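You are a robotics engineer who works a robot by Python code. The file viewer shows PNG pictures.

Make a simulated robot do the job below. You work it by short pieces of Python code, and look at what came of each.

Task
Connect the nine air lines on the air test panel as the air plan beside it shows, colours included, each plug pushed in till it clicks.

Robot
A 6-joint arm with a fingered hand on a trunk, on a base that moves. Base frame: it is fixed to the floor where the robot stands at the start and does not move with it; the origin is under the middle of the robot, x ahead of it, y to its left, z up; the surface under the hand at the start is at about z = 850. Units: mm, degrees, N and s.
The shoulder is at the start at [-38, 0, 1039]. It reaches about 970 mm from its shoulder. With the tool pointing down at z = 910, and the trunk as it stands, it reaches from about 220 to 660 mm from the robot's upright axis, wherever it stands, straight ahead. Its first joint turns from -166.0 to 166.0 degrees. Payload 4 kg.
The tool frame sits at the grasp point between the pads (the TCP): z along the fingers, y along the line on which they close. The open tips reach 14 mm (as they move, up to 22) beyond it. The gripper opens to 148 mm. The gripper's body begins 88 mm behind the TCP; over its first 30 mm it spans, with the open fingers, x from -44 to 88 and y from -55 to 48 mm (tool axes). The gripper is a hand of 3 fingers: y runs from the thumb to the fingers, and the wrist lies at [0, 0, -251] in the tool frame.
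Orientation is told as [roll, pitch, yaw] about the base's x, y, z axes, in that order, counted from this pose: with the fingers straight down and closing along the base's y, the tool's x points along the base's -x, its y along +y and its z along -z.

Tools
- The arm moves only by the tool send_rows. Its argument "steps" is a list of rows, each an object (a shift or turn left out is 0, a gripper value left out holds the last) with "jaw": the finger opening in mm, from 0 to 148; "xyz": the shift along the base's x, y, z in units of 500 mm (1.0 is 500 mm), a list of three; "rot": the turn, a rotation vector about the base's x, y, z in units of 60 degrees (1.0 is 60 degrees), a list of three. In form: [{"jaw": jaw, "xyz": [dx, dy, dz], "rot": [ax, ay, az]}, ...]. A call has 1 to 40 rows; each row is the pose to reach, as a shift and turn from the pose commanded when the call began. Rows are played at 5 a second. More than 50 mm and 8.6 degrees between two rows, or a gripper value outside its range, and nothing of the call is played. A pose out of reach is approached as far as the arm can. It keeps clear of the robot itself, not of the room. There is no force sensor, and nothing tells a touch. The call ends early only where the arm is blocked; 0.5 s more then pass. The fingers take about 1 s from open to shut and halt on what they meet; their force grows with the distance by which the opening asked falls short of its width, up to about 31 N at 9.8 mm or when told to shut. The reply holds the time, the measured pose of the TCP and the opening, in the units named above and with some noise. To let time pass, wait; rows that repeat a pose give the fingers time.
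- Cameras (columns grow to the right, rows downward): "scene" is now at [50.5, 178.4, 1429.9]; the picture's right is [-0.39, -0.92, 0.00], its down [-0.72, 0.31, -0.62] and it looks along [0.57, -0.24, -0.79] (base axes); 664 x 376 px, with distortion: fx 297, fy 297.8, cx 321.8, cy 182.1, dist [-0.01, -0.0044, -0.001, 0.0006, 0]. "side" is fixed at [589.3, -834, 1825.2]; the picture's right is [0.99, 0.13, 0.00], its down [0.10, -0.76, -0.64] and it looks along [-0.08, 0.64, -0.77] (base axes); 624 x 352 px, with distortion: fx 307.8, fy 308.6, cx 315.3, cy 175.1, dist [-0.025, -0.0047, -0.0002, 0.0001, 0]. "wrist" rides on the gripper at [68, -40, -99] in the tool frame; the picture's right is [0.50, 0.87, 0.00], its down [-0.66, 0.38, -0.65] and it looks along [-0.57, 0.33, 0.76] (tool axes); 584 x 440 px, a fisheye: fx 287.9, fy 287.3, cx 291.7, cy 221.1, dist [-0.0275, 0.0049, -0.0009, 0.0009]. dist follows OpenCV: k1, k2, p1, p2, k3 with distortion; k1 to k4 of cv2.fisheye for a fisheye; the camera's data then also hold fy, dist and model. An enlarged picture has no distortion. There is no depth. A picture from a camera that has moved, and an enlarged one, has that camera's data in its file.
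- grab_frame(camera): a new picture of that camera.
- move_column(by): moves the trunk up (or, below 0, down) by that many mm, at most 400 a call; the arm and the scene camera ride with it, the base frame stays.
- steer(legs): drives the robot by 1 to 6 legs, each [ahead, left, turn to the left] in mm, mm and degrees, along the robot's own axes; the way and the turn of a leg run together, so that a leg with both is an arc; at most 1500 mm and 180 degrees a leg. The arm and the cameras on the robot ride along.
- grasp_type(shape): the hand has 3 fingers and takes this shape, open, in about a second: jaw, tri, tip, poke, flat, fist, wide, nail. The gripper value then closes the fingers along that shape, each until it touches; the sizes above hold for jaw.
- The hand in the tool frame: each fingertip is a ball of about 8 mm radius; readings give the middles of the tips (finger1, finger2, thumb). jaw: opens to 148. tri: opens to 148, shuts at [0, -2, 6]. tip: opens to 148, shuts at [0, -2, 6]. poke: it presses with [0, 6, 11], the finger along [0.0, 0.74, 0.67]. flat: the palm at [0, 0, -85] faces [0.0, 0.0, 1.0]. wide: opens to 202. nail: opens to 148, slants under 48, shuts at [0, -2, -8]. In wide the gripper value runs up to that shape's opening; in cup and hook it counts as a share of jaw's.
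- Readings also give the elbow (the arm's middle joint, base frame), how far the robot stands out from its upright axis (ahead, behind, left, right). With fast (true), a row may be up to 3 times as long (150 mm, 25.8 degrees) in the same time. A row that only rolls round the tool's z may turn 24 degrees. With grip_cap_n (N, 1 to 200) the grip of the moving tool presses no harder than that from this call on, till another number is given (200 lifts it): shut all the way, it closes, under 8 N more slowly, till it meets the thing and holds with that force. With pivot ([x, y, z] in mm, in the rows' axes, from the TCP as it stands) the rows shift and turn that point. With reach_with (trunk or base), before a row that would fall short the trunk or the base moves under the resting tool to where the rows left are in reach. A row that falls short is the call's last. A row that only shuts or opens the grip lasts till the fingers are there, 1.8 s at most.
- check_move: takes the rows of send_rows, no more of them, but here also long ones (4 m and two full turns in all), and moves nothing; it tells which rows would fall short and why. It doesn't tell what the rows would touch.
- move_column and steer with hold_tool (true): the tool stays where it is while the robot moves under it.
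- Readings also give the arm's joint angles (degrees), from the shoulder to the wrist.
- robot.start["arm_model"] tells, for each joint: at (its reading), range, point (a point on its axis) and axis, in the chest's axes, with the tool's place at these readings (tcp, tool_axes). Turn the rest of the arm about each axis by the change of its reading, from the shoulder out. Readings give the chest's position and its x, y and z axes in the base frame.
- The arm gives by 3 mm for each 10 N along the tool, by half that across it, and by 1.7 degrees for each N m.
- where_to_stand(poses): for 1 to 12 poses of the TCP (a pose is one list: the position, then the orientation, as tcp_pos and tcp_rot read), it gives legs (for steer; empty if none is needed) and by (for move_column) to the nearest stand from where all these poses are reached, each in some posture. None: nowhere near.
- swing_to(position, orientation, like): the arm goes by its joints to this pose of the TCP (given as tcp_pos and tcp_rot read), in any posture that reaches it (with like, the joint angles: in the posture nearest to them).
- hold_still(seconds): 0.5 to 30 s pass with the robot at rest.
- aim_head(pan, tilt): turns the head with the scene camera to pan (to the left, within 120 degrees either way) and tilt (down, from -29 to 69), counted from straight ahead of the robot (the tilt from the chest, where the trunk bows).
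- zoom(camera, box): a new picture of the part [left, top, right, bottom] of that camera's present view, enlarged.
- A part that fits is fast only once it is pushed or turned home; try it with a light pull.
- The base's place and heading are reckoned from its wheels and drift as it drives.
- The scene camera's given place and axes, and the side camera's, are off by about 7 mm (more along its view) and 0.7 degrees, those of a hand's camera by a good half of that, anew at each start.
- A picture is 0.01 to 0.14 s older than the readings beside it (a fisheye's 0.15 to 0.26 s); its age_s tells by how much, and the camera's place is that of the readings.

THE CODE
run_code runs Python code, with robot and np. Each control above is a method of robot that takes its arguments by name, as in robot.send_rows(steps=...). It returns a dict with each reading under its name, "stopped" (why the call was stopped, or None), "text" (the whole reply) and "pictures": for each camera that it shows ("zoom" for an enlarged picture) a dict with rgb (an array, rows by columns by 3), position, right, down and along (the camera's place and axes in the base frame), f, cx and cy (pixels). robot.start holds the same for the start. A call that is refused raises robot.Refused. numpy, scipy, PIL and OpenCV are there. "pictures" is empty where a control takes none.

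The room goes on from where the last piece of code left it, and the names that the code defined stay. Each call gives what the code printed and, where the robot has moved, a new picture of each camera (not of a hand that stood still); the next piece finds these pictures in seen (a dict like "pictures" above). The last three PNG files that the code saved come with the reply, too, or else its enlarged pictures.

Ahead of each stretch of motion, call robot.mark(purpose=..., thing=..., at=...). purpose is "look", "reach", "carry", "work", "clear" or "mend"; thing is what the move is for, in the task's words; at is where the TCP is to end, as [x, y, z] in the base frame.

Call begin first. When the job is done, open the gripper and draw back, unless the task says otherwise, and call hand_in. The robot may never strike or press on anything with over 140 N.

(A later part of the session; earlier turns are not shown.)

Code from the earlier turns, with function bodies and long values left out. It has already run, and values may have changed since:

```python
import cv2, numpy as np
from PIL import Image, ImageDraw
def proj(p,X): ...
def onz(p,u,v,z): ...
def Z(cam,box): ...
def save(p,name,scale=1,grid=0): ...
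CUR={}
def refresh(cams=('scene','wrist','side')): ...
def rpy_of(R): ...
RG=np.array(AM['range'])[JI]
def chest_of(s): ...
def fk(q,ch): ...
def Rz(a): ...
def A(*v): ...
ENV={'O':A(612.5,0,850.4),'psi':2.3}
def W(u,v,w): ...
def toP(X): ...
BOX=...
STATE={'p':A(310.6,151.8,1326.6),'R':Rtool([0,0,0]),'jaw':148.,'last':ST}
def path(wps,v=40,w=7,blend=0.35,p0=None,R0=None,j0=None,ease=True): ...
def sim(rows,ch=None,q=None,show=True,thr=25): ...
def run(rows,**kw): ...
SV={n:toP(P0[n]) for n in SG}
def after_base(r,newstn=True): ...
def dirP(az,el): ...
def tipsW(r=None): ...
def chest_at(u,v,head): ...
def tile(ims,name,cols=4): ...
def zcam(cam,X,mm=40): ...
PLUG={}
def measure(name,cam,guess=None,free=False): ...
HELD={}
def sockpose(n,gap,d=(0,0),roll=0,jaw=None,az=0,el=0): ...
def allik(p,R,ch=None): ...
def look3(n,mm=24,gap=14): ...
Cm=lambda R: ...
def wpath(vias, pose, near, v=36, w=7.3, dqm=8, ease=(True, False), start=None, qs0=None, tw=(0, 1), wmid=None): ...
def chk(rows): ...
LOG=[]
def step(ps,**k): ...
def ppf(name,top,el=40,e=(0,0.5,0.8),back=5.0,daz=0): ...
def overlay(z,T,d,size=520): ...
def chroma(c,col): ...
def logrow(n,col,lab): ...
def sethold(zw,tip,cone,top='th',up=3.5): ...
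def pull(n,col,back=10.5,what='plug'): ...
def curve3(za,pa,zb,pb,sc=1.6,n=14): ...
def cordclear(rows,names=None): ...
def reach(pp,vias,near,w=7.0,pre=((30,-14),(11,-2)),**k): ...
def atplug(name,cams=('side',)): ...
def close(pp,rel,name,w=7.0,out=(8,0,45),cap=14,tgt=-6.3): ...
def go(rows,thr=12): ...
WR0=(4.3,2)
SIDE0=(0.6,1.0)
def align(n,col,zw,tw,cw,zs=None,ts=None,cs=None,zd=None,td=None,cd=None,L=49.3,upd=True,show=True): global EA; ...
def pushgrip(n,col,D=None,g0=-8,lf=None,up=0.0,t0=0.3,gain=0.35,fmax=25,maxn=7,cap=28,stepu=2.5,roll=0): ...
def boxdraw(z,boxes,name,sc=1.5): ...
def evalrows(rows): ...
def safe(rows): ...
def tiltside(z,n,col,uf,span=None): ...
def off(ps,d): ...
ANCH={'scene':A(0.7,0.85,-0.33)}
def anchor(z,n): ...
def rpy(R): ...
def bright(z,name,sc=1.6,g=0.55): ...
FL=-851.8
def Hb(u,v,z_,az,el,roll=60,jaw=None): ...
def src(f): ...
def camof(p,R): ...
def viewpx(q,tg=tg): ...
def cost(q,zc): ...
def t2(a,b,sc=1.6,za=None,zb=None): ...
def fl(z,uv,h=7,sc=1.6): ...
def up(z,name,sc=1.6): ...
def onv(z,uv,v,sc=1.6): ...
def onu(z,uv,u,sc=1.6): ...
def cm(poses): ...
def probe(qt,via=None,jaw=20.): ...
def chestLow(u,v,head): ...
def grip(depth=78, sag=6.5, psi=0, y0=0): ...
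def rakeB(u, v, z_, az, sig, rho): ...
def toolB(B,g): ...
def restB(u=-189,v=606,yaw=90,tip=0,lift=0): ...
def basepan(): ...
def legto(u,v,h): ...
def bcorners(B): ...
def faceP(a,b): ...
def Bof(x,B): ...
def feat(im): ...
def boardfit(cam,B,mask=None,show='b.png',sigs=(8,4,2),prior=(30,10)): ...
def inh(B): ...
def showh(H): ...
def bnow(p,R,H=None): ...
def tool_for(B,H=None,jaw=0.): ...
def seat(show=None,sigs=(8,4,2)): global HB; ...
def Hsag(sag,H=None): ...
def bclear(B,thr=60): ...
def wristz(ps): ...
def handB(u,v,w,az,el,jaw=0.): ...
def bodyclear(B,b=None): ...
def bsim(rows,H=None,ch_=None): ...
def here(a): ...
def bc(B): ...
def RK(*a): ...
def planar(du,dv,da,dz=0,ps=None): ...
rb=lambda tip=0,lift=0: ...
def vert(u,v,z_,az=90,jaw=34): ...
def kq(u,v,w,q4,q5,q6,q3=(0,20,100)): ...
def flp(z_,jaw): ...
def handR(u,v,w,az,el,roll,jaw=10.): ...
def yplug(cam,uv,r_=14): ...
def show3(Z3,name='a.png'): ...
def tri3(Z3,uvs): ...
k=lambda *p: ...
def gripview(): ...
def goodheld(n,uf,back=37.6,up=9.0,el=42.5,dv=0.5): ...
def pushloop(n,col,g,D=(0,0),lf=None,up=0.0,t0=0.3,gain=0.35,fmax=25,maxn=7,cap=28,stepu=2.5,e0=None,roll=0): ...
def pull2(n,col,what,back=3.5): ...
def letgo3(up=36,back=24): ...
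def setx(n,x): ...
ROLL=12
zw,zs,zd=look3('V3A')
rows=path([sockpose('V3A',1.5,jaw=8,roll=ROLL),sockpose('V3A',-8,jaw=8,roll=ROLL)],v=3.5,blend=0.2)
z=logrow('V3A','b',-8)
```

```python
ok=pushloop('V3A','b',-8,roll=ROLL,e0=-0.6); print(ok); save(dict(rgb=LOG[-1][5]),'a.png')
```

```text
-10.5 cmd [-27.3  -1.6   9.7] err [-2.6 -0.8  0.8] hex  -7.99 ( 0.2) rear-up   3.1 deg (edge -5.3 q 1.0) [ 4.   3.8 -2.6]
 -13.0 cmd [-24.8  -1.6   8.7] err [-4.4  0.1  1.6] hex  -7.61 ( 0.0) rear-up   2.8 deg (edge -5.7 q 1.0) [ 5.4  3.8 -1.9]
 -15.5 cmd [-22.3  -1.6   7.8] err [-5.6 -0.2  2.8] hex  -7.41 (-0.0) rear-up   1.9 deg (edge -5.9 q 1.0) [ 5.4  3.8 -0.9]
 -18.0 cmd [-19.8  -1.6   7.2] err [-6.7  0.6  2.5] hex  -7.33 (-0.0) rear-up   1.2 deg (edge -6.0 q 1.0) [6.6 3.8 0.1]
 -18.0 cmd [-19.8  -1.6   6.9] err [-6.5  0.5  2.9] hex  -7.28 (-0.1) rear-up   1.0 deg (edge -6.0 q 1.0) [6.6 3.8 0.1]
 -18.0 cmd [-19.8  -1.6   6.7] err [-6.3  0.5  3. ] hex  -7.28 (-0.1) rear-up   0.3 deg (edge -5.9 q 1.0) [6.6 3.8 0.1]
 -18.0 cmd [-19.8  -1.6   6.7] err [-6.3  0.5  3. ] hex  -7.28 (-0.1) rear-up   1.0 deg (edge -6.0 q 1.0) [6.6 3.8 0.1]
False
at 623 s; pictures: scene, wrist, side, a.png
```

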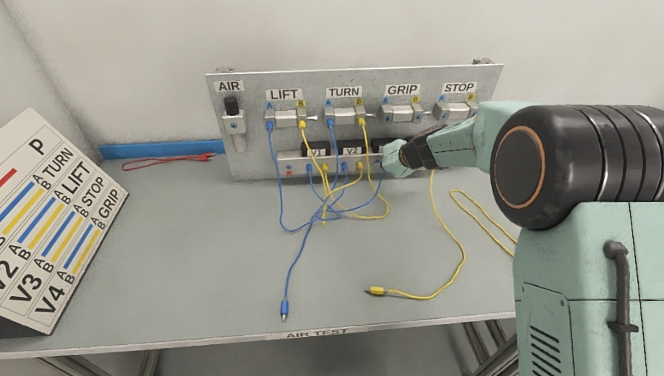

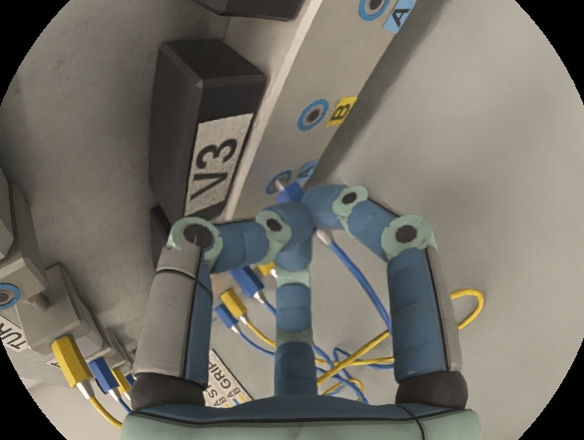

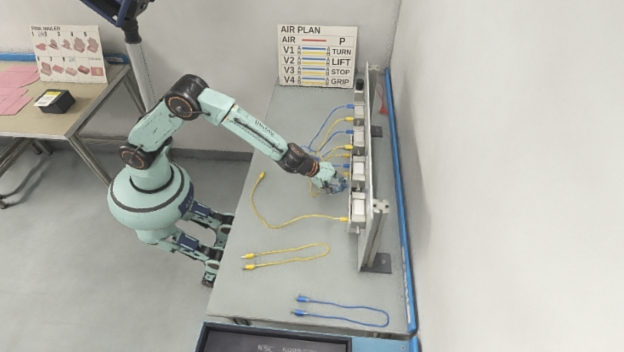

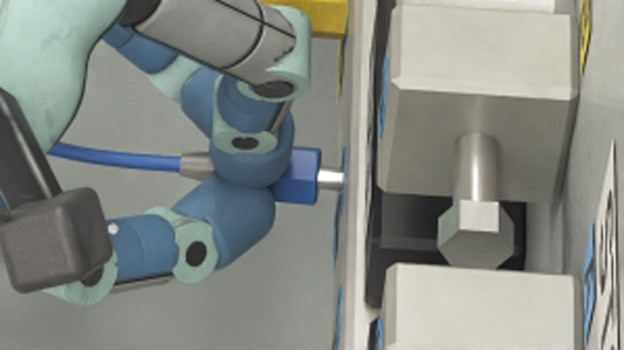

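```python
zw,zs,zd=look3('V3A'); n='V3A'
aw=anchor(zw,n); as_=anchor(zs,n); T=W(*(SV[n]+A(14.3-7.3,0,0))); d=dirP(0,0)
tile([overlay(aw,T,d,560),overlay(as_,T,d,560)],'a.png',2); save(zw,'b.png'); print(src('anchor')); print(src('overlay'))
```

```text
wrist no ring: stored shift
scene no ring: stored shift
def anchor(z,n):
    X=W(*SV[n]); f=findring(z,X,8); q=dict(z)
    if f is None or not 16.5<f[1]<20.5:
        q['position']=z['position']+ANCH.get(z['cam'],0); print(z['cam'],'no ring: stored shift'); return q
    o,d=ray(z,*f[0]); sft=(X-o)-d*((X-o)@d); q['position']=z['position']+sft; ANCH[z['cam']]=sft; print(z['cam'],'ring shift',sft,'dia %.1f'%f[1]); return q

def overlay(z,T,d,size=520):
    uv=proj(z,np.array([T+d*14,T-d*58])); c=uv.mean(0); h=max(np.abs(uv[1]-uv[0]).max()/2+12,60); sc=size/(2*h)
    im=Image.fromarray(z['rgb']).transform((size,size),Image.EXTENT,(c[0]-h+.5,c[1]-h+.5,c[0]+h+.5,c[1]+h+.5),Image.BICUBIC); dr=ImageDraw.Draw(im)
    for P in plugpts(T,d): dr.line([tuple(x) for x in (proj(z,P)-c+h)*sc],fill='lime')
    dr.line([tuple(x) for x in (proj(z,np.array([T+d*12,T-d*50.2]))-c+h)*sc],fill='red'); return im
at 623 s; pictures: a.png, b.png
```

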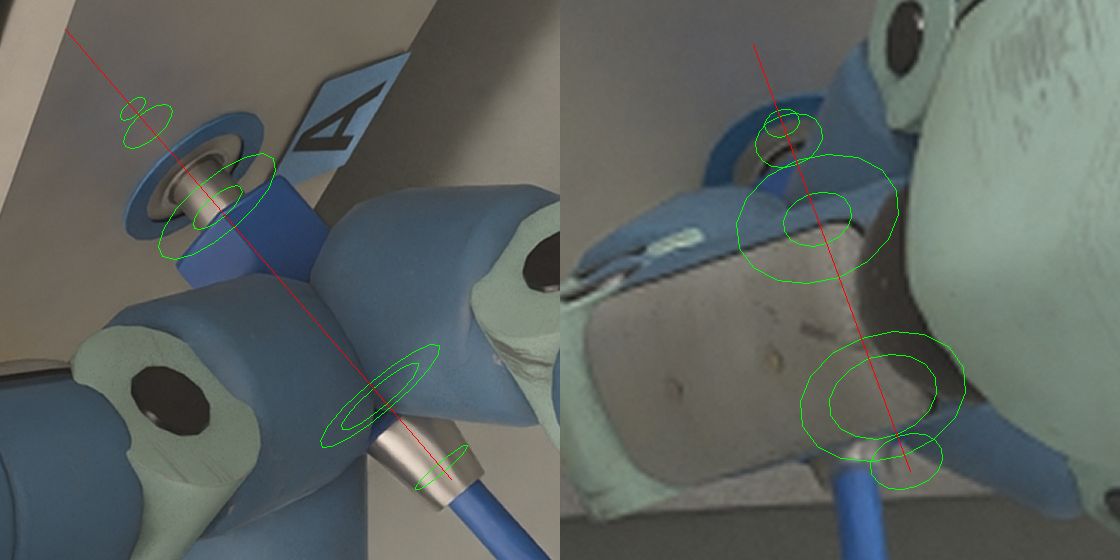

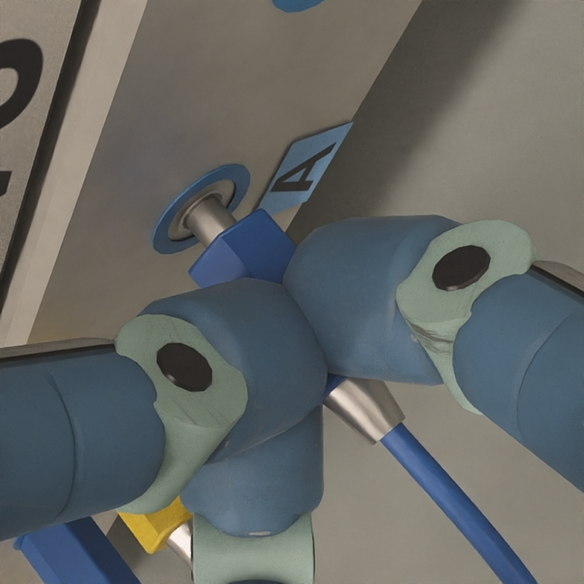

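```python
def untile(z,T,d,size,px):
    uv=proj(z,np.array([T+d*14,T-d*58])); c=uv.mean(0); h=max(np.abs(uv[1]-uv[0]).max()/2+12,60); sc=size/(2*h); return tuple(np.array(px)/sc+c-h)
cs=untile(as_,T,d,560,(856-560,464)); print(cs); save(zd,'a.png'); save(zs,'b.png')
```

```text
(np.float64(339.6819289648279), np.float64(259.3729331255668))
at 623 s; pictures: a.png, b.png
```

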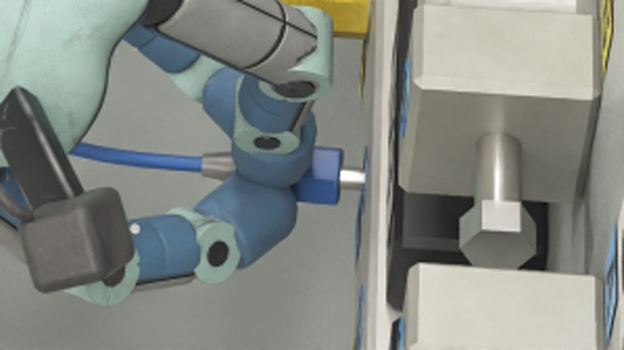

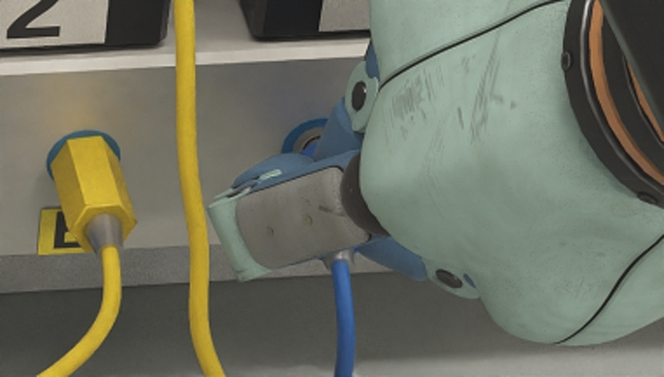

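```python
D=(-3.8,-2.0)
step(sockpose('V3A',-15,D,jaw=2,roll=ROLL),grip_cap_n=28); logrow('V3A','b',-15)
zw,zs,zd=look3('V3A'); aw=anchor(zw,n); as_=anchor(zs,n); T=W(*(SV[n]+A(14.3+LOG[-1][3],0,0)))
tile([overlay(aw,T,d,400),overlay(as_,T,d,400),overlay(zd,T,d,400)],'a.png',3)
```

```text
-15 cmd [-22.8  -5.4   8.7] err [-2.9  3.3  1.4] hex  -7.21 (-0.1) rear-up   1.1 deg (edge -6.3 q 1.0) [6.6 3.8 0.1]
wrist no ring: stored shift
scene no ring: stored shift
at 624 s; pictures: scene, wrist, side, a.png
```

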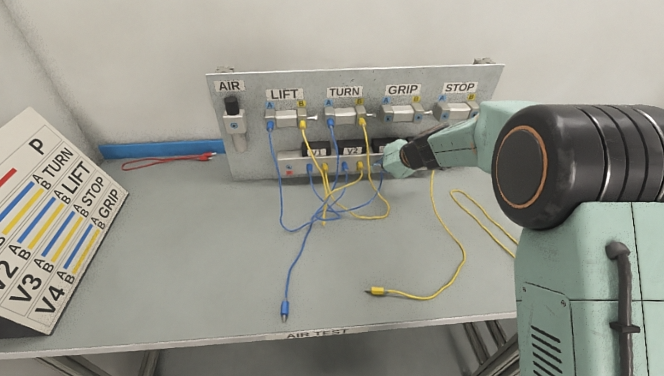

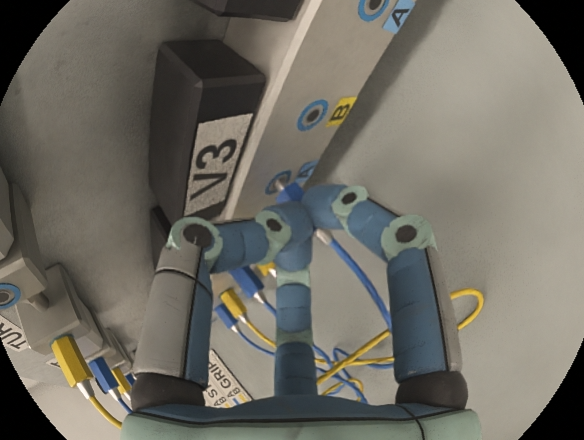

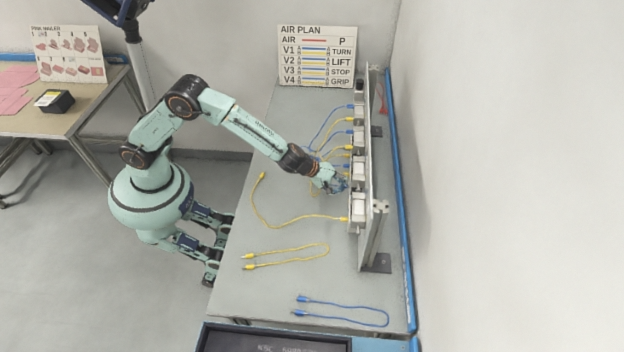

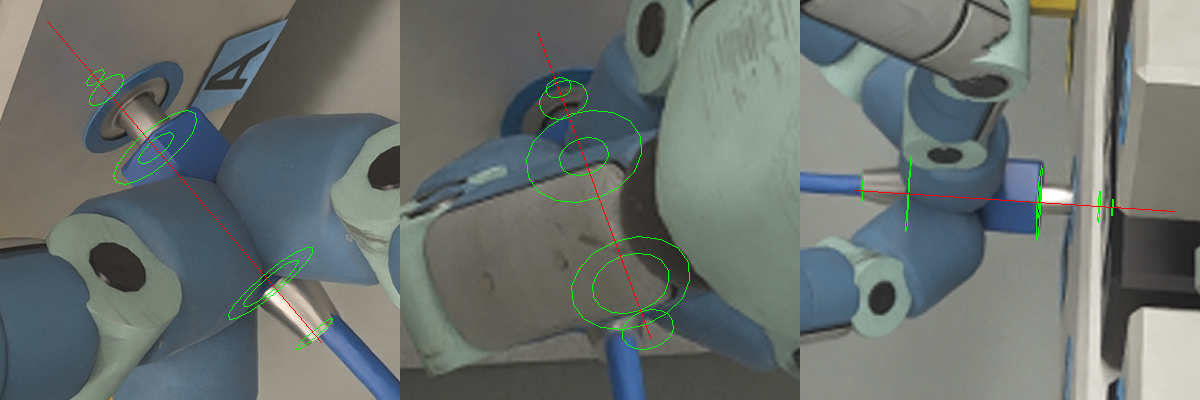

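```python
T2=W(*(SV['V2B']+A(14.3-1.2,0,0))); zs2=zcam('scene',W(*(0.5*(SV['V2B']+SV['V3A'])-A(20,0,0))),45); zs2a=dict(zs2); zs2a['position']=zs2['position']+ANCH['scene']
tile([overlay(zs2a,T2,d,560),overlay(zs2a,T,d,560)],'a.png',2); save(zd,'b.png'); r=STATE['last']; print(r['tcp_rot'],rpy_of(STATE['R']),r['fingertips'],r['joint angles']); print([ (toP(t)-SV[n]).round(1) for t in tipsW()])
for L in LOG[-30:]: print(L[0],(L[1]).round(1),(L[2]).round(1),round(L[3],1))
```

```text
[-43.7, -13.7, 95.2] [-44.  -13.4  95. ] [[8.3, 6.6, 4.4], [-11.2, 3.8, 4.2], [-0.1, 0.1, -2.2]] [7.4, 30.6, 0.0, 87.4, 64.4, 18.8, 120.8]
[array([-27.2,  -8.4,   0.6]), array([-25.9,  10.1,   7.3]), array([-27.3,  -2.4,  11.6])]
-19.3 [-19.6   0.5  10.3] [-24.4   1.8  11.1] -5.2
-21.8 [-17.1   0.5  10.3] [-21.4   1.5  10.6] -1.5
-24.3 [-14.6   0.5  10.3] [-20.6   0.5  11.8] -0.8
pull [-25.6  -1.3  10.3] [-23.3   1.4  10.5] -0.8
-8 [-27.2   1.2   7.2] [-28.7   0.7   7.9] -7.8
open [-31.2   0.5   9. ] [-32.6   0.2   9. ] -7.8
shut [-29.7   0.5   9. ] [-31.3   0.7  10. ] -7.5
-10.4 [-27.2   0.7   8.6] [-29.4   1.3  11.4] -7.5
-12.9 [-24.7   0.8   7.6] [-28.7   1.5  10.7] -7.3
-15.4 [-22.2   1.    6.6] [-26.8   1.8  11.6] -6.1
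-17.9 [-19.7   1.1   5.8] [-22.7   0.3  10. ] -1.5
-20.4 [-17.2   0.9   5.3] [-21.8   1.5  10. ] -1.2
pull [-25.3   0.9   9.3] [-23.6   1.3  10.2] -1.2
-8 [-29.8   2.4  10. ] [-32.    3.    9.3] -9.6
-10.5 [-27.3   2.4  10.1] [-29.3   2.5  10.8] -7.6
-13.0 [-24.8   2.4  10.5] [-26.7   1.6  10.5] -7.0
-15.5 [-22.3   2.4  11.1] [-25.4   3.1  11.3] -6.3
-18.0 [-19.8   2.4  11.1] [-24.    3.9  11.2] -5.6
-20.5 [-17.3   2.4  11.6] [-22.1   1.3  11.6] -2.4
-23.0 [-14.8   2.4  11.7] [-20.4   2.2  12.1] -1.2
pull [-23.9   1.3  10. ] [-23.3   2.   10.1] -1.1
-8 [-29.8  -1.6  10.7] [-31.4  -1.6  12.4] -9.3
-10.5 [-27.3  -1.6   9.7] [-29.9  -2.4  10.4] -8.0
-13.0 [-24.8  -1.6   8.7] [-29.2  -1.5  10.3] -7.6
-15.5 [-22.3  -1.6   7.8] [-27.9  -1.7  10.6] -7.4
-18.0 [-19.8  -1.6   7.2] [-26.5  -1.    9.7] -7.3
-18.0 [-19.8  -1.6   6.9] [-26.3  -1.    9.8] -7.3
-18.0 [-19.8  -1.6   6.7] [-26.1  -1.    9.7] -7.3
-18.0 [-19.8  -1.6   6.7] [-26.1  -1.    9.7] -7.3
-15 [-22.8  -5.4   8.7] [-25.7  -2.1  10.1] -7.2
at 624 s; pictures: a.png, b.png
```

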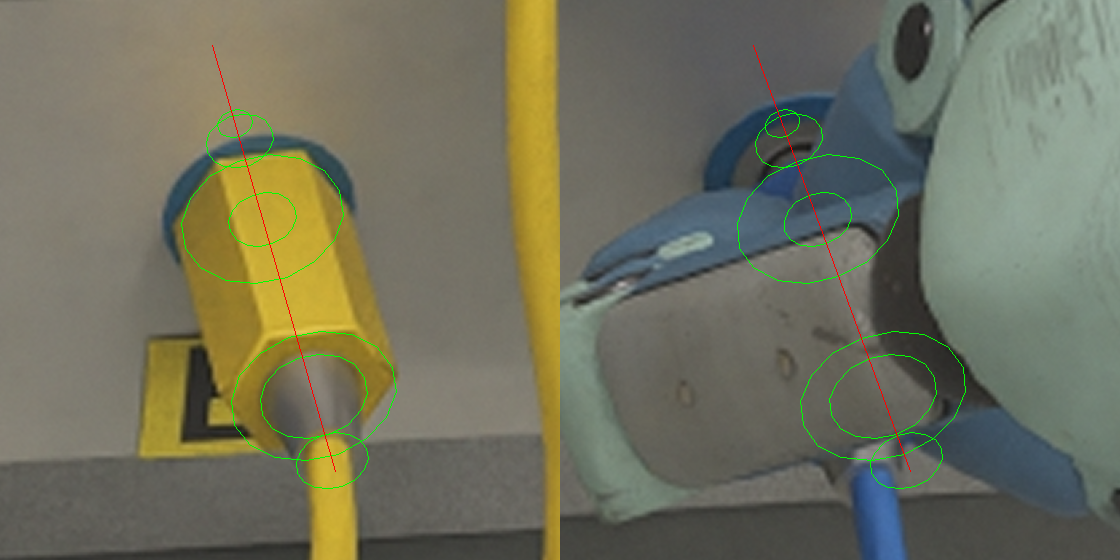

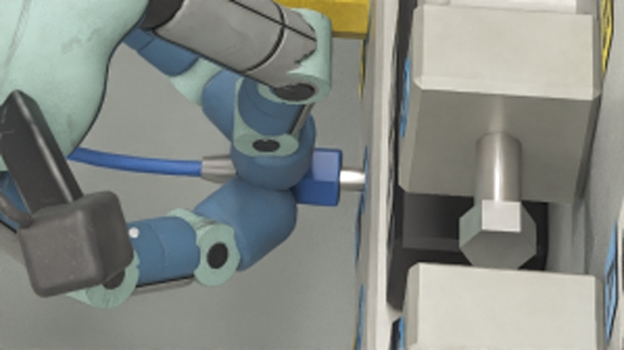

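```python
def peek(n,sz=400):
    zw,zs,zd=look3(n); aw=anchor(zw,n); as_=anchor(zs,n); T=W(*(SV[n]+A(14.3+LOG[-1][3],0,0))); d=dirP(0,0)
    tile([overlay(aw,T,d,sz),overlay(as_,T,d,sz),overlay(zd,T,d,sz)],'a.png',3)
D=(-3.5,-1.5)
step(sockpose('V3A',-9.5,D,jaw=2,roll=ROLL),grip_cap_n=28); logrow('V3A','b',-9.5); peek('V3A')
```

```text
-9.5 cmd [-28.3  -5.1   9.2] err [0.1 1.9 1.6] hex  -6.94 (-0.0) rear-up  -1.0 deg (edge -6.6 q 1.0) [ 5.3  4.2 -1.1]
wrist no ring: stored shift
scene no ring: stored shift
at 624 s; pictures: scene, wrist, side, a.png
```

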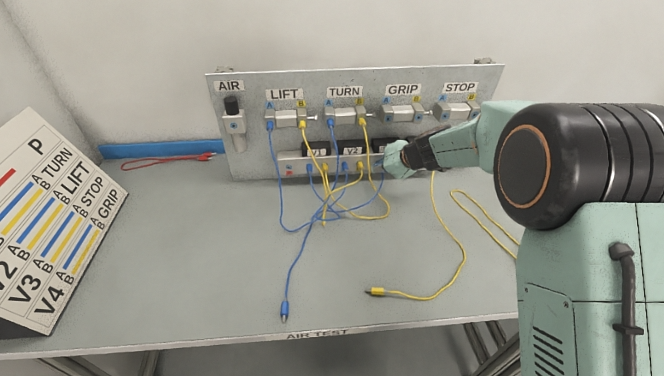

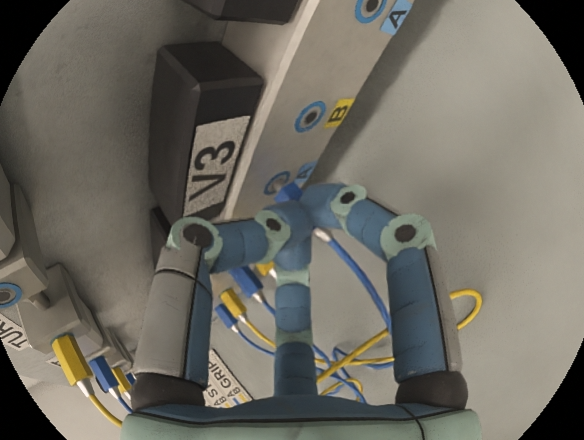

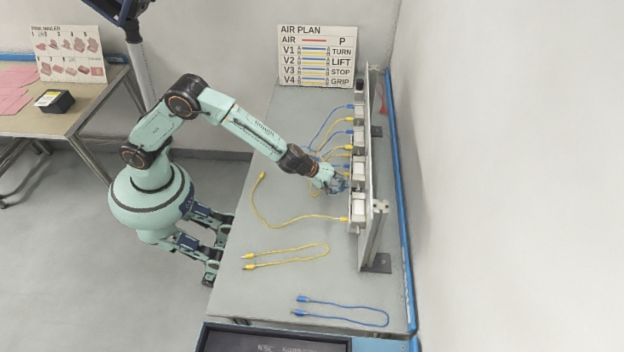

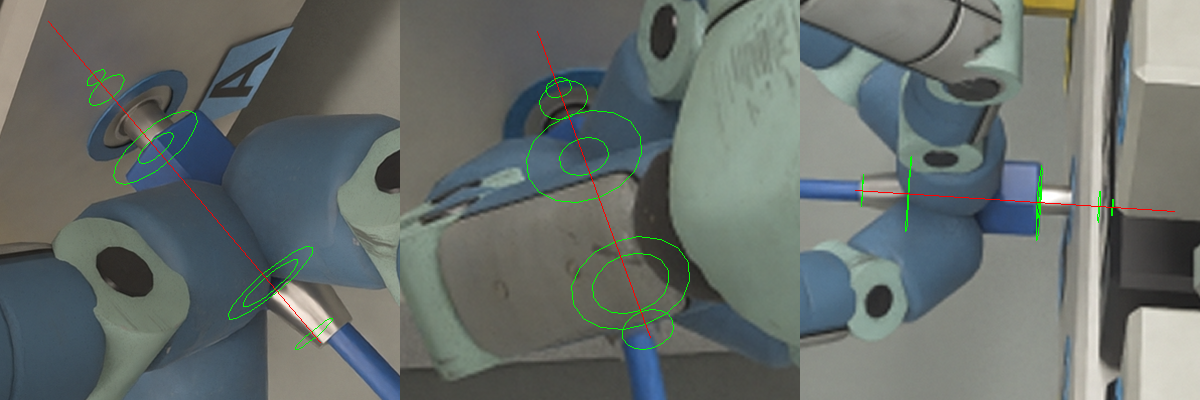

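```python
ok=pushloop('V3A','b',-10.5,D=(-3.3,-0.8),roll=ROLL,e0=-0.6,maxn=5); print(ok); peek('V3A')
```

```text
-13.0 cmd [-24.8  -4.9  10.4] err [-3.   1.8  0.5] hex  -6.96 (-0.0) rear-up  -0.8 deg (edge -6.6 q 1.0) [5.3 4.2 0.2]
 -15.5 cmd [-22.3  -4.9  10.8] err [-4.8  1.4 -0.2] hex  -6.57 ( 0.0) rear-up  -1.6 deg (edge -6.5 q 1.0) [ 5.3  4.2 -0.2]
 -18.0 cmd [-19.8  -4.9  11.4] err [-5.3  1.7 -0.2] hex  -5.46 ( 0.0) rear-up  -0.3 deg (edge -6.3 q 1.0) [ 5.3  4.2 -0.2]
 -20.5 cmd [-17.3  -4.9  11.7] err [-4.   1.9 -0. ] hex  -2.86 ( 0.1) rear-up   0.5 deg (edge -6.5 q 1.0) [5.3 4.2 1. ]
 -23.0 cmd [-14.8  -4.9  11.6] err [-6.4  0.9 -0.7] hex   0.18 (-0.0) rear-up  -0.2 deg (edge -6.4 q 1.0) [5.3 4.2 1. ]
True
wrist no ring: stored shift
scene no ring: stored shift
at 626 s; pictures: scene, wrist, side, a.png
```

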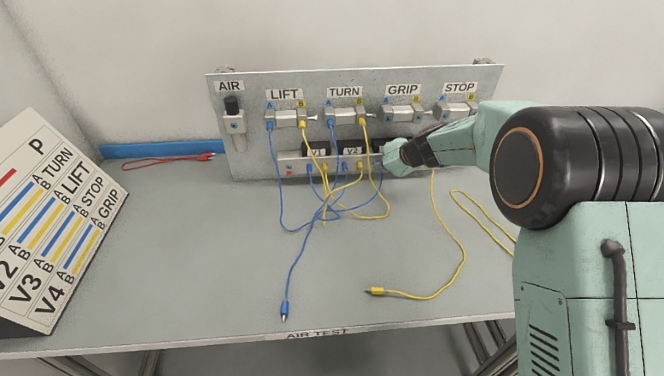

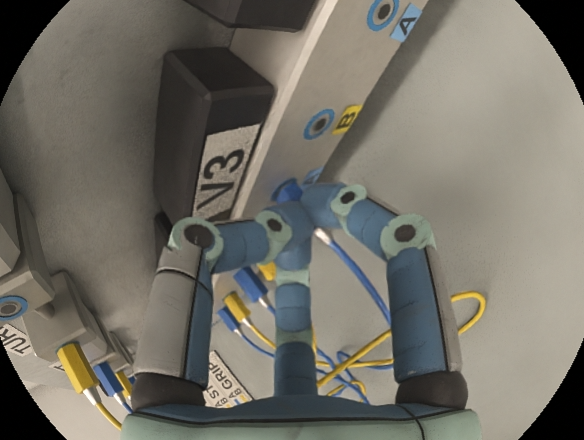

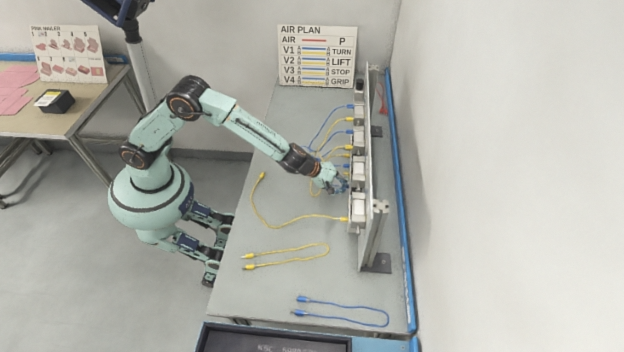

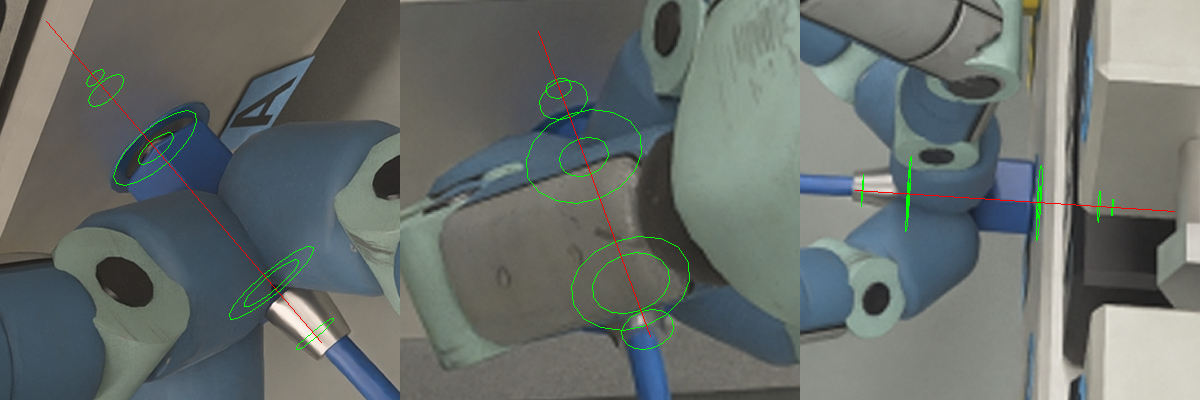

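```python
z=pull2('V3A','b','the blue plug in V3 A'); save(z,'a.png')
```

```text
t 627.5 stopped None tcp [599.8, -113.7, 935.5] [-44.2, -13.5, 94.8] err [ 0.9 -1.2  0.7] [ 0.1 -0.2 -0.3] open 11.5
  pull cmd [-24.7  -1.8  10. ] err [ 0.9 -1.2  0.7] hex   0.07 ( 0.0) rear-up  -0.7 deg (edge -6.1 q 1.0) [ 3.2  1.2 -1.7]
at 627 s; pictures: scene, wrist, side, a.png
```

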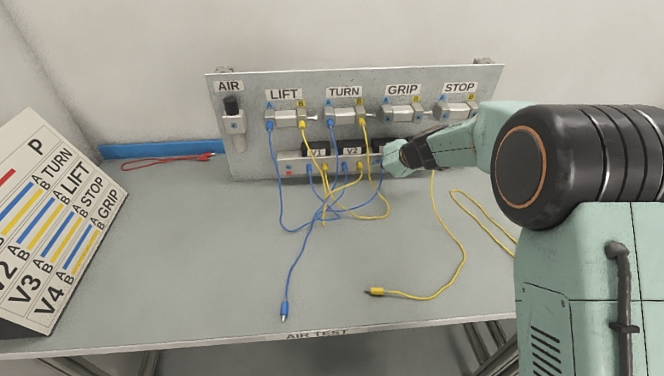

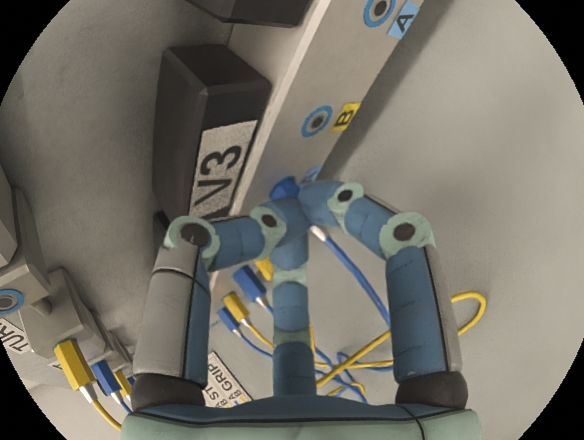

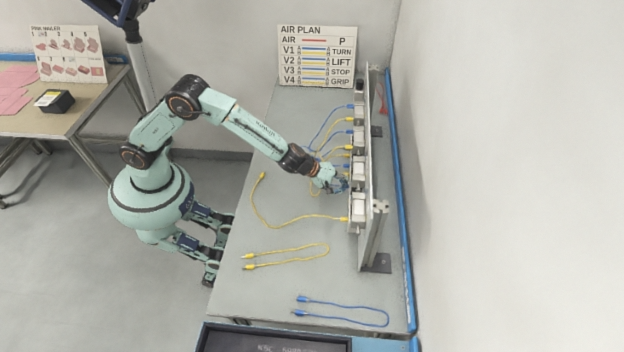

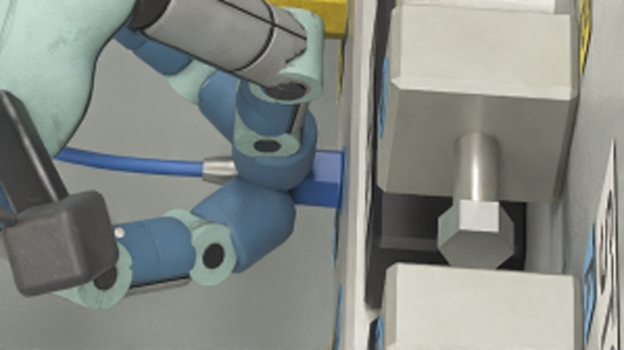

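```python
print(BOX); r=STATE['last']; print({k:r[k] for k in r if k not in('pictures','text')}); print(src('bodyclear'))
refresh(); zd=Z('side',[90,130,330,352]) if False else robot.zoom(camera='side',box=[80,150,440,352])['pictures']['zoom']; save(zd,'a.png')
zs=robot.zoom(camera='scene',box=[364,206,664,376])['pictures']['zoom']; save(zs,'b.png')
```

```text
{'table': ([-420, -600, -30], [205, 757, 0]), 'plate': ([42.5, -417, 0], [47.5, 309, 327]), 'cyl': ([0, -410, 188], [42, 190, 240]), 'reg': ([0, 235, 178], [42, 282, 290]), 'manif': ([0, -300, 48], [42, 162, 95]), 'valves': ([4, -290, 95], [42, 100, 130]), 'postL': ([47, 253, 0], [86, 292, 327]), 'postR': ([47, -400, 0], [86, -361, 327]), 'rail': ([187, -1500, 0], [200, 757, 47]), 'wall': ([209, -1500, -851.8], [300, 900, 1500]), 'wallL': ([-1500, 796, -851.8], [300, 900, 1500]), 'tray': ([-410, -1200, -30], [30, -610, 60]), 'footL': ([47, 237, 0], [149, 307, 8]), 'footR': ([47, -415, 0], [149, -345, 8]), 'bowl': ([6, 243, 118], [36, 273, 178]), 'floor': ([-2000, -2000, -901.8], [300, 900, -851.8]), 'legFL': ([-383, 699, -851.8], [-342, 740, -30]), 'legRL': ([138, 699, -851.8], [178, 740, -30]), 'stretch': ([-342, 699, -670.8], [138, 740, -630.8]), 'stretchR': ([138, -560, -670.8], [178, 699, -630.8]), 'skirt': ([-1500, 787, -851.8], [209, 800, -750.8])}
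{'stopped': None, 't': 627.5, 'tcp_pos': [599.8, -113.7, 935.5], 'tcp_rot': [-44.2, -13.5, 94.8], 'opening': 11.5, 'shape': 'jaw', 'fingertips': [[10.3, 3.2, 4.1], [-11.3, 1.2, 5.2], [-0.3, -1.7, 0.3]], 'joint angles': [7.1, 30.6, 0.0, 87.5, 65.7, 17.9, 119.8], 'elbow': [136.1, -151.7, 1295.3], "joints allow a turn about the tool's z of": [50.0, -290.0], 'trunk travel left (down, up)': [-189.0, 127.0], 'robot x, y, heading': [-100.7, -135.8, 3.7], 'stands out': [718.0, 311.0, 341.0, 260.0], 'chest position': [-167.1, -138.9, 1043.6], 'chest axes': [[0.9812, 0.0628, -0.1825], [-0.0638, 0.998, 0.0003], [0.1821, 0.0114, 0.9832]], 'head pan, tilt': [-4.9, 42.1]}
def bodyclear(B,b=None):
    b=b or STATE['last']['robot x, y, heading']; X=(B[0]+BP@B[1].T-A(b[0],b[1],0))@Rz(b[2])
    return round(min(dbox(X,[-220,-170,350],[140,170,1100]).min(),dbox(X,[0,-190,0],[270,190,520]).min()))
at 627 s; pictures: a.png, b.png
```

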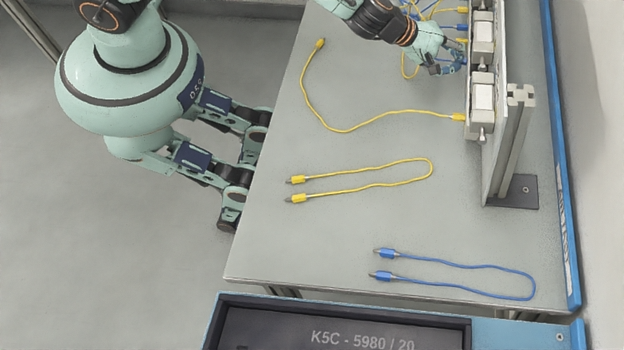

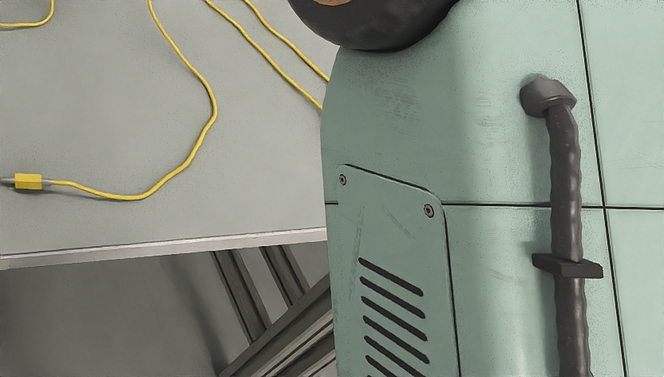

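```python
zd['cam']='side'; zs['cam']='scene'; b=STATE['last']['robot x, y, heading']
def inrob(X): return ((X-A(b[0],b[1],0))@Rz(b[2])).round()
for nm,px,hs in [('wheelR',(228,222),(50,100,150)),('kneeR',(238,178),(300,400,500)),('kneeL',(255,118),(300,400,500)),('bodyR',(130,135),(800,900)),('hipR',(140,158),(600,700))]:
    print(nm,[inrob(onz(zd,*px,h)) for h in hs])
z2=robot.zoom(camera='side',box=[170,210,280,310])['pictures']['zoom']; save(z2,'a.png')
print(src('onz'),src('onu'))
```

```text
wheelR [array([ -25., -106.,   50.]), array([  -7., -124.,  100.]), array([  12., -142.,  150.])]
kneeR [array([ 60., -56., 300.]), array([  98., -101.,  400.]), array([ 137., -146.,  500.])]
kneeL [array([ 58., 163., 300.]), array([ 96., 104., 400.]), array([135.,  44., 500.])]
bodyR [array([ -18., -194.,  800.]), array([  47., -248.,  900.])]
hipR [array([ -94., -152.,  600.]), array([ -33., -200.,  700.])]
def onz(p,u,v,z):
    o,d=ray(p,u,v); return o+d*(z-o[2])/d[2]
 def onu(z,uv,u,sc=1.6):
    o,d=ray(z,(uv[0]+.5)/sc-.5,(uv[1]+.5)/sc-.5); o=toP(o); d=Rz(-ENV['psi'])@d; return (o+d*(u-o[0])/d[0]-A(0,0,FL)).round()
at 627 s; pictures: a.png
```

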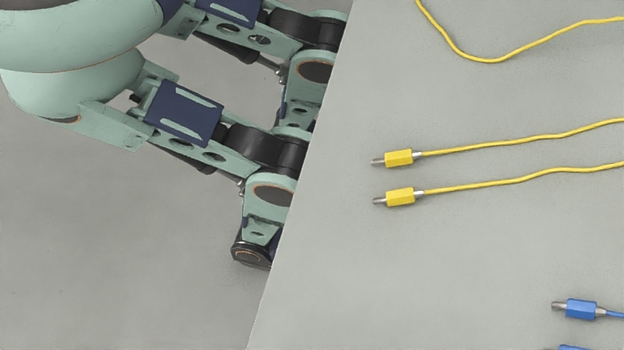

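```python
z2=robot.zoom(camera='side',box=[90,130,290,290])['pictures']['zoom']; z2['cam']='side'
im=Image.fromarray(z2['rgb']).resize((z2['rgb'].shape[1]*2,z2['rgb'].shape[0]*2),Image.BICUBIC); dr=ImageDraw.Draw(im)
def fromrob(P): return np.array(P,float)@Rz(b[2]).T+A(b[0],b[1],0)
for x in range(-300,301,100):
    uv=proj(z2,fromrob([[x,0,h] for h in range(300,1151,50)]))*2; dr.line([tuple(p) for p in uv],fill='red'); dr.text(tuple(uv[-1]),str(x),fill='red')
for h in range(300,1151,100):
    uv=proj(z2,fromrob([[x,0,h] for x in range(-300,301,100)]))*2; dr.line([tuple(p) for p in uv],fill='blue'); dr.text(tuple(uv[0]),str(h),fill='blue')
im.save('a.png')
```

```text
at 627 s; pictures: a.png
```

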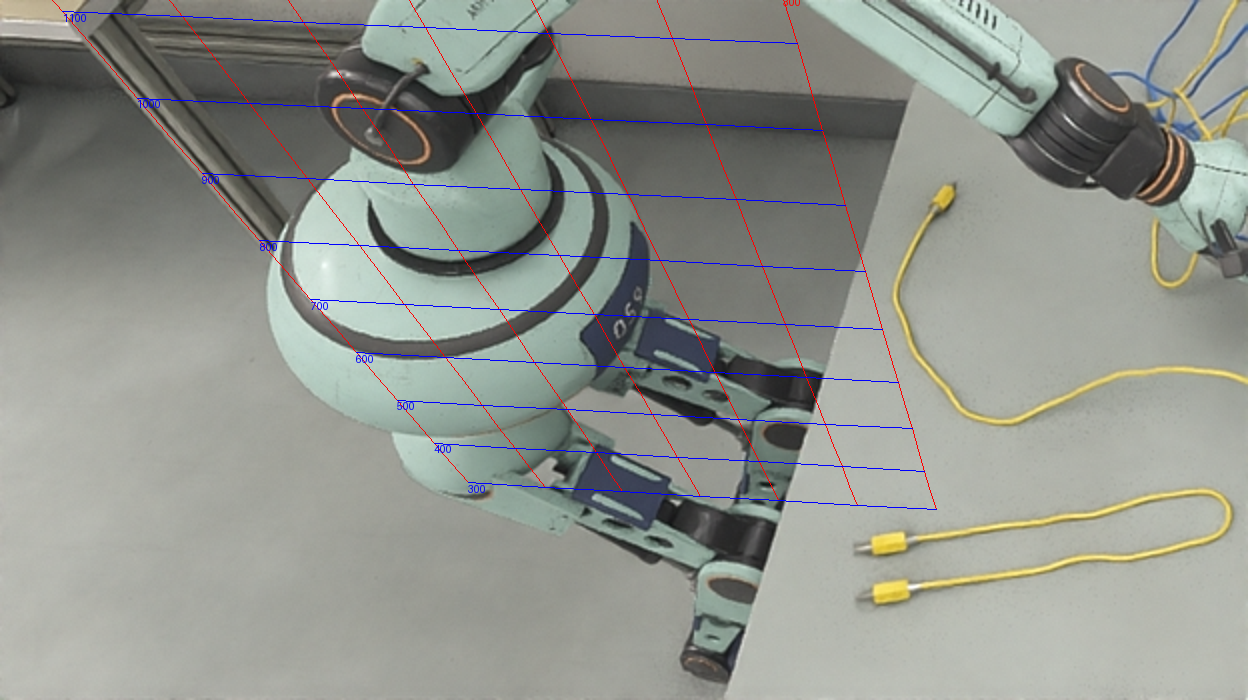

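```python
BOX['legFR']=([-383,-583,FL],[-342,-542,-30])
PLUG['Y3a']=(-325,-398,-164); PLUG['Y3b']=(-311,-437,-164)
ims=[measure(k,'side') for k in('Y3a','Y3b','B4a','B4b','Y4b')]
X=toP(onz(CUR['scene'],284,309,W(0,0,7)[2])); print(X); PLUG['B1b']=(X[0],X[1],165); ims.append(measure('B1b','scene')); tile(ims,'m.png',3)
HS=dict(HELD); goodheld('V3A',0)
POS={k:ppf(k,'th',42,back=9.5)(7) for k in('B4a','B4b','Y3a','Y3b','Y4b','B1b')}
POS.update({k:sockpose(k,-15,jaw=8) for k in('V4A','V3B','GA','GB','SA','SB')}); HELD.update(HS)
def stand(u,v,h,names=None):
    ch=chest_at(u,v,h); out={}
    for k in names or POS:
        s=allik(*POS[k][:2],ch); out[k]=s
    return out
def marg(q): return np.minimum(q-RG[:,0],RG[:,1]-q).min()
for st in [(-560,-400,30),(-540,-380,30),(-590,-420,30)]:
    print(st)
    for k,s in stand(*st).items(): print('  ',k,[(q.round().astype(int).tolist(),round(marg(q))) for q in s])
```

```text
Y3a side [-325.  -398.  -164.4] fit 0.87
Y3b side [-314.2 -436.5 -164.5] fit 0.89
B4a side [-131.  -524.6  177.2] fit 0.90
B4b side [-133.1 -564.5  177. ] fit 0.90
Y4b side [-354.7  -49.    70.9] fit 0.80
[-382.   148.9    7. ]
B1b scene [-376.9  146.6  175. ] fit 0.86
(-560, -400, 30)
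   B4a [([40, 54, 59, -1, 107, -10], 8)]
   B4b [([44, 55, 56, -3, 107, -13], 8)]
   Y3a [([21, 27, 114, -2, 78, -7], 33)]
   Y3b [([26, 28, 112, -5, 78, -10], 35)]
   Y4b []
   B1b [([-24, 56, 51, -144, -92, -129], 20), ([-24, 56, 51, 36, 92, 51], 23)]
   V4A [([3, 15, 118, -112, 20, -47], 29), ([3, 15, 118, 68, -20, 133], 29)]
   V3B [([-3, 18, 113, -99, 24, -57], 34), ([-3, 18, 113, 81, -24, 123], 34)]
   GA [([-7, 9, 100, -58, 33, -101], 47), ([-7, 9, 100, 122, -33, 79], 42)]
   GB [([2, 3, 109, -56, 24, -106], 38), ([2, 3, 109, 124, -24, 74], 38)]
   SA [([12, -1, 114, -48, 16, -118], 33), ([12, -1, 114, 132, -16, 62], 32)]
   SB [([24, -3, 117, -10, 9, -163], 9)]
(-540, -380, 30)
   B4a [([43, 51, 65, -2, 103, -12], 12)]
   B4b [([46, 53, 62, -4, 104, -15], 11)]
   Y3a [([23, 25, 118, -4, 75, -8], 29)]
   Y3b [([29, 26, 116, -7, 75, -11], 31)]
   Y4b []
   B1b [([-24, 51, 62, -144, -87, -132], 20), ([-24, 51, 62, 36, 87, 48], 28)]
   V4A [([5, 12, 123, -120, 21, -40], 24), ([5, 12, 123, 60, -21, 140], 24)]
   V3B [([-2, 15, 118, -105, 24, -51], 29), ([-2, 15, 118, 75, -24, 129], 29)]
   GA [([-7, 5, 106, -60, 32, -98], 41), ([-7, 5, 106, 120, -32, 82], 41)]
   GB [([3, -1, 114, -58, 23, -105], 33), ([3, -1, 114, 122, -23, 75], 33)]
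   SA [([14, -4, 118, -47, 14, -120], 29), ([14, -4, 119, 132, -14, 60], 28)]
   SB []
(-590, -420, 30)
   B4a [([38, 59, 47, 1, 113, -8], 2)]
   B4b [([42, 61, 44, -2, 114, -11], 1)]
   Y3a [([20, 30, 107, -1, 82, -6], 33)]
   Y3b [([24, 30, 105, -4, 82, -9], 33)]
   Y4b [([-16, 13, 145, 151, 36, 4], 2)]
   B1b [([-23, 67, 28, -144, -102, -123], 13), ([-23, 67, 28, 36, 102, 58], 13)]
   V4A [([3, 19, 111, -103, 20, -57], 36), ([3, 19, 111, 77, -20, 123], 36)]
   V3B [([-3, 22, 105, -91, 24, -66], 42), ([-3, 22, 105, 89, -24, 114], 42)]
   GA [([-7, 14, 92, -54, 34, -105], 55), ([-7, 14, 92, 126, -34, 75], 38)]
   GB [([1, 8, 101, -53, 26, -110], 46), ([1, 8, 101, 127, -26, 70], 37)]
   SA [([10, 4, 107, -46, 18, -120], 40), ([10, 4, 107, 134, -18, 60], 30)]
   SB [([22, 2, 111, -20, 11, -152], 20), ([22, 2, 111, 160, -11, 28], 4)]
at 627 s; pictures: m.png
```

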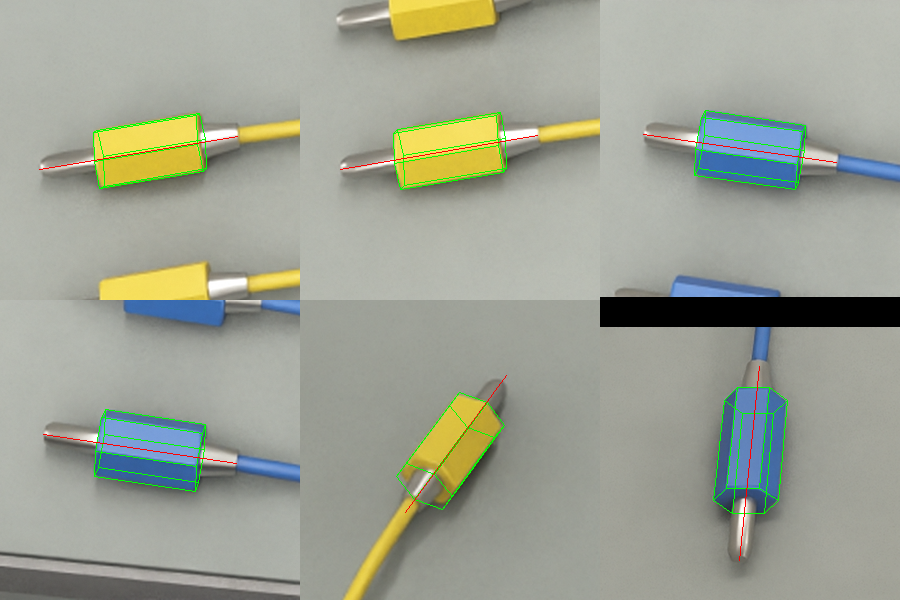

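```python
ch=chest_of(STATE['last']); STR=(-555,-392,30); ch2=chest_at(*STR)
qt=A(36,8,105,-1,72,-10)
for c in (ch,ch2):
    t,R,_,_=fk(qt,c); print(toP(t).round(),(Rz(-ENV['psi'])@R[:,2]).round(2),toP(t-251*R[:,2]).round())
t,R,_,_=fk(qt,ch)
r1=letgo3(up=34,back=26)
r2,qs=wpath([(-150,-160,150),(-290,-250,160)],(t,R,28.),qt,start=r1[-1],ease=(False,True))
rows=r1+r2; chk(rows); cordclear(rows); print(qs[::3].round())
for p,R_,j in rows[::2]: print(toP(p).round(),end=' ')
print(legto(*STR))
```

```text
[-442. -344.  143.] [-0.3  0.  -1. ] [-377. -353.  385.]
[-192. -458.  144.] [-0.2 -0.1 -1. ] [-130. -434.  386.]
29 rows; ik err 0.0 max dq 6 limit margin 40 min|q5| 18 q [ 36.   8. 105.  -1.  72. -10.] [(0, 'tip-manif', 0), (4, 'tip-valves', 0), (5, 'finger-valves', 0), (10, 'finger-manif', 0)]
every row is in reach
cords {'B2': (99, 'finger', 4), 'B3': (63, 'finger', 1), 'Y2': (166, 'finger', 4), 'Y1': (29, 'finger', 4)}
[[  9.  22.  95.  60.  21. 117.]
 [ 12.  16. 100.  53.  27. 102.]
 [ 16.  11. 104.  45.  34.  85.]
 [ 20.   7. 106.  37.  40.  69.]
 [ 24.   5. 107.  29.  47.  52.]
 [ 28.   4. 107.  20.  54.  34.]
 [ 32.   4. 107.  12.  61.  16.]
 [ 35.   6. 106.   3.  69.  -1.]]
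[ -24. -127.   83.] [ -36. -127.   96.] [ -51. -127.  117.] [ -84. -136.  131.] [-116. -146.  143.] [-149. -160.  150.] [-181. -176.  154.] [-213. -197.  157.] [-246. -220.  159.] [-280. -243.  160.] [-313. -265.  160.] [-348. -286.  157.] [-382. -307.  153.] [-416. -328.  148.] [-442. -344.  143.] [90.33131443209498, -324.037218833044, 29.942241897366756]
at 627 s; pictures: scene, wrist, side
```

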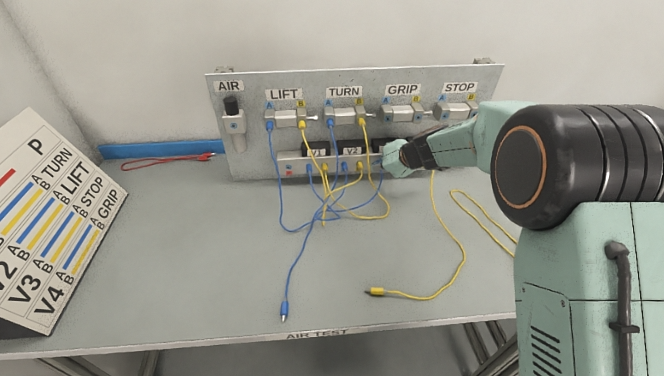

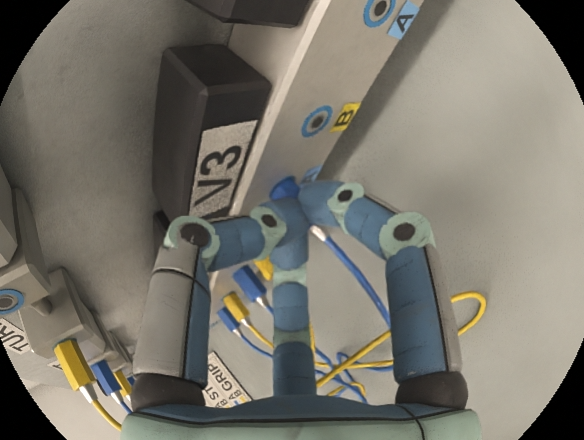

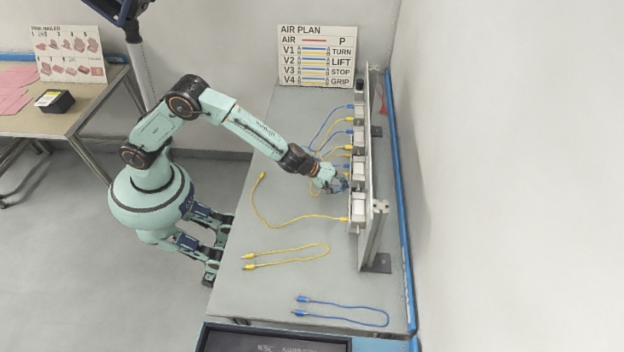

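```python
r2,qs=wpath([(-150,-178,150),(-290,-260,160)],(t,R,28.),qt,start=r1[-1],ease=(False,True),w=8,dqm=9); rows=r1+r2; safe(rows)
robot.mark(purpose='clear',thing='blue plug in V3 A',at=rows[-1][0].tolist()); run(rows,grip_cap_n=8)
robot.mark(purpose='reach',thing='blue air line on the right, for V4 A',at=fk(qt,ch2)[0].tolist())
r=robot.steer(legs=[legto(*STR)]); after_base(r); print(basepan())
```

```text
t 633.5 stopped None tcp [196.9, -354.1, 996.1] [-14.6, -4.6, -111.7] err [0.8 1.1 1.4] [-0.   0.  -0.1] open 26.8
{'t': 640.8, 'stopped': "stopped in leg 1: the robot was blocked (the scanner: something stands in the base's way); the commanded pose is now the measured one", 'tcp_pos': [413.2, -451.2, 995.7], 'tcp_rot': [-14.6, -4.6, -86.4], 'robot x, y, heading': [50.1, -381.4, 29.3], 'chest position': [-9.2, -412.1, 1043.7], 'chest axes': [[0.8602, 0.4762, -0.1826], [-0.4844, 0.8749, 0.0], [0.1597, 0.0884, 0.9832]], 'trunk travel left (down, up)': [-189.0, 127.0], 'stands out': [410.0, 311.0, 342.0, 303.0]}
[-589.4 -360.4   25.7]
at 641 s; pictures: scene, wrist, side
```

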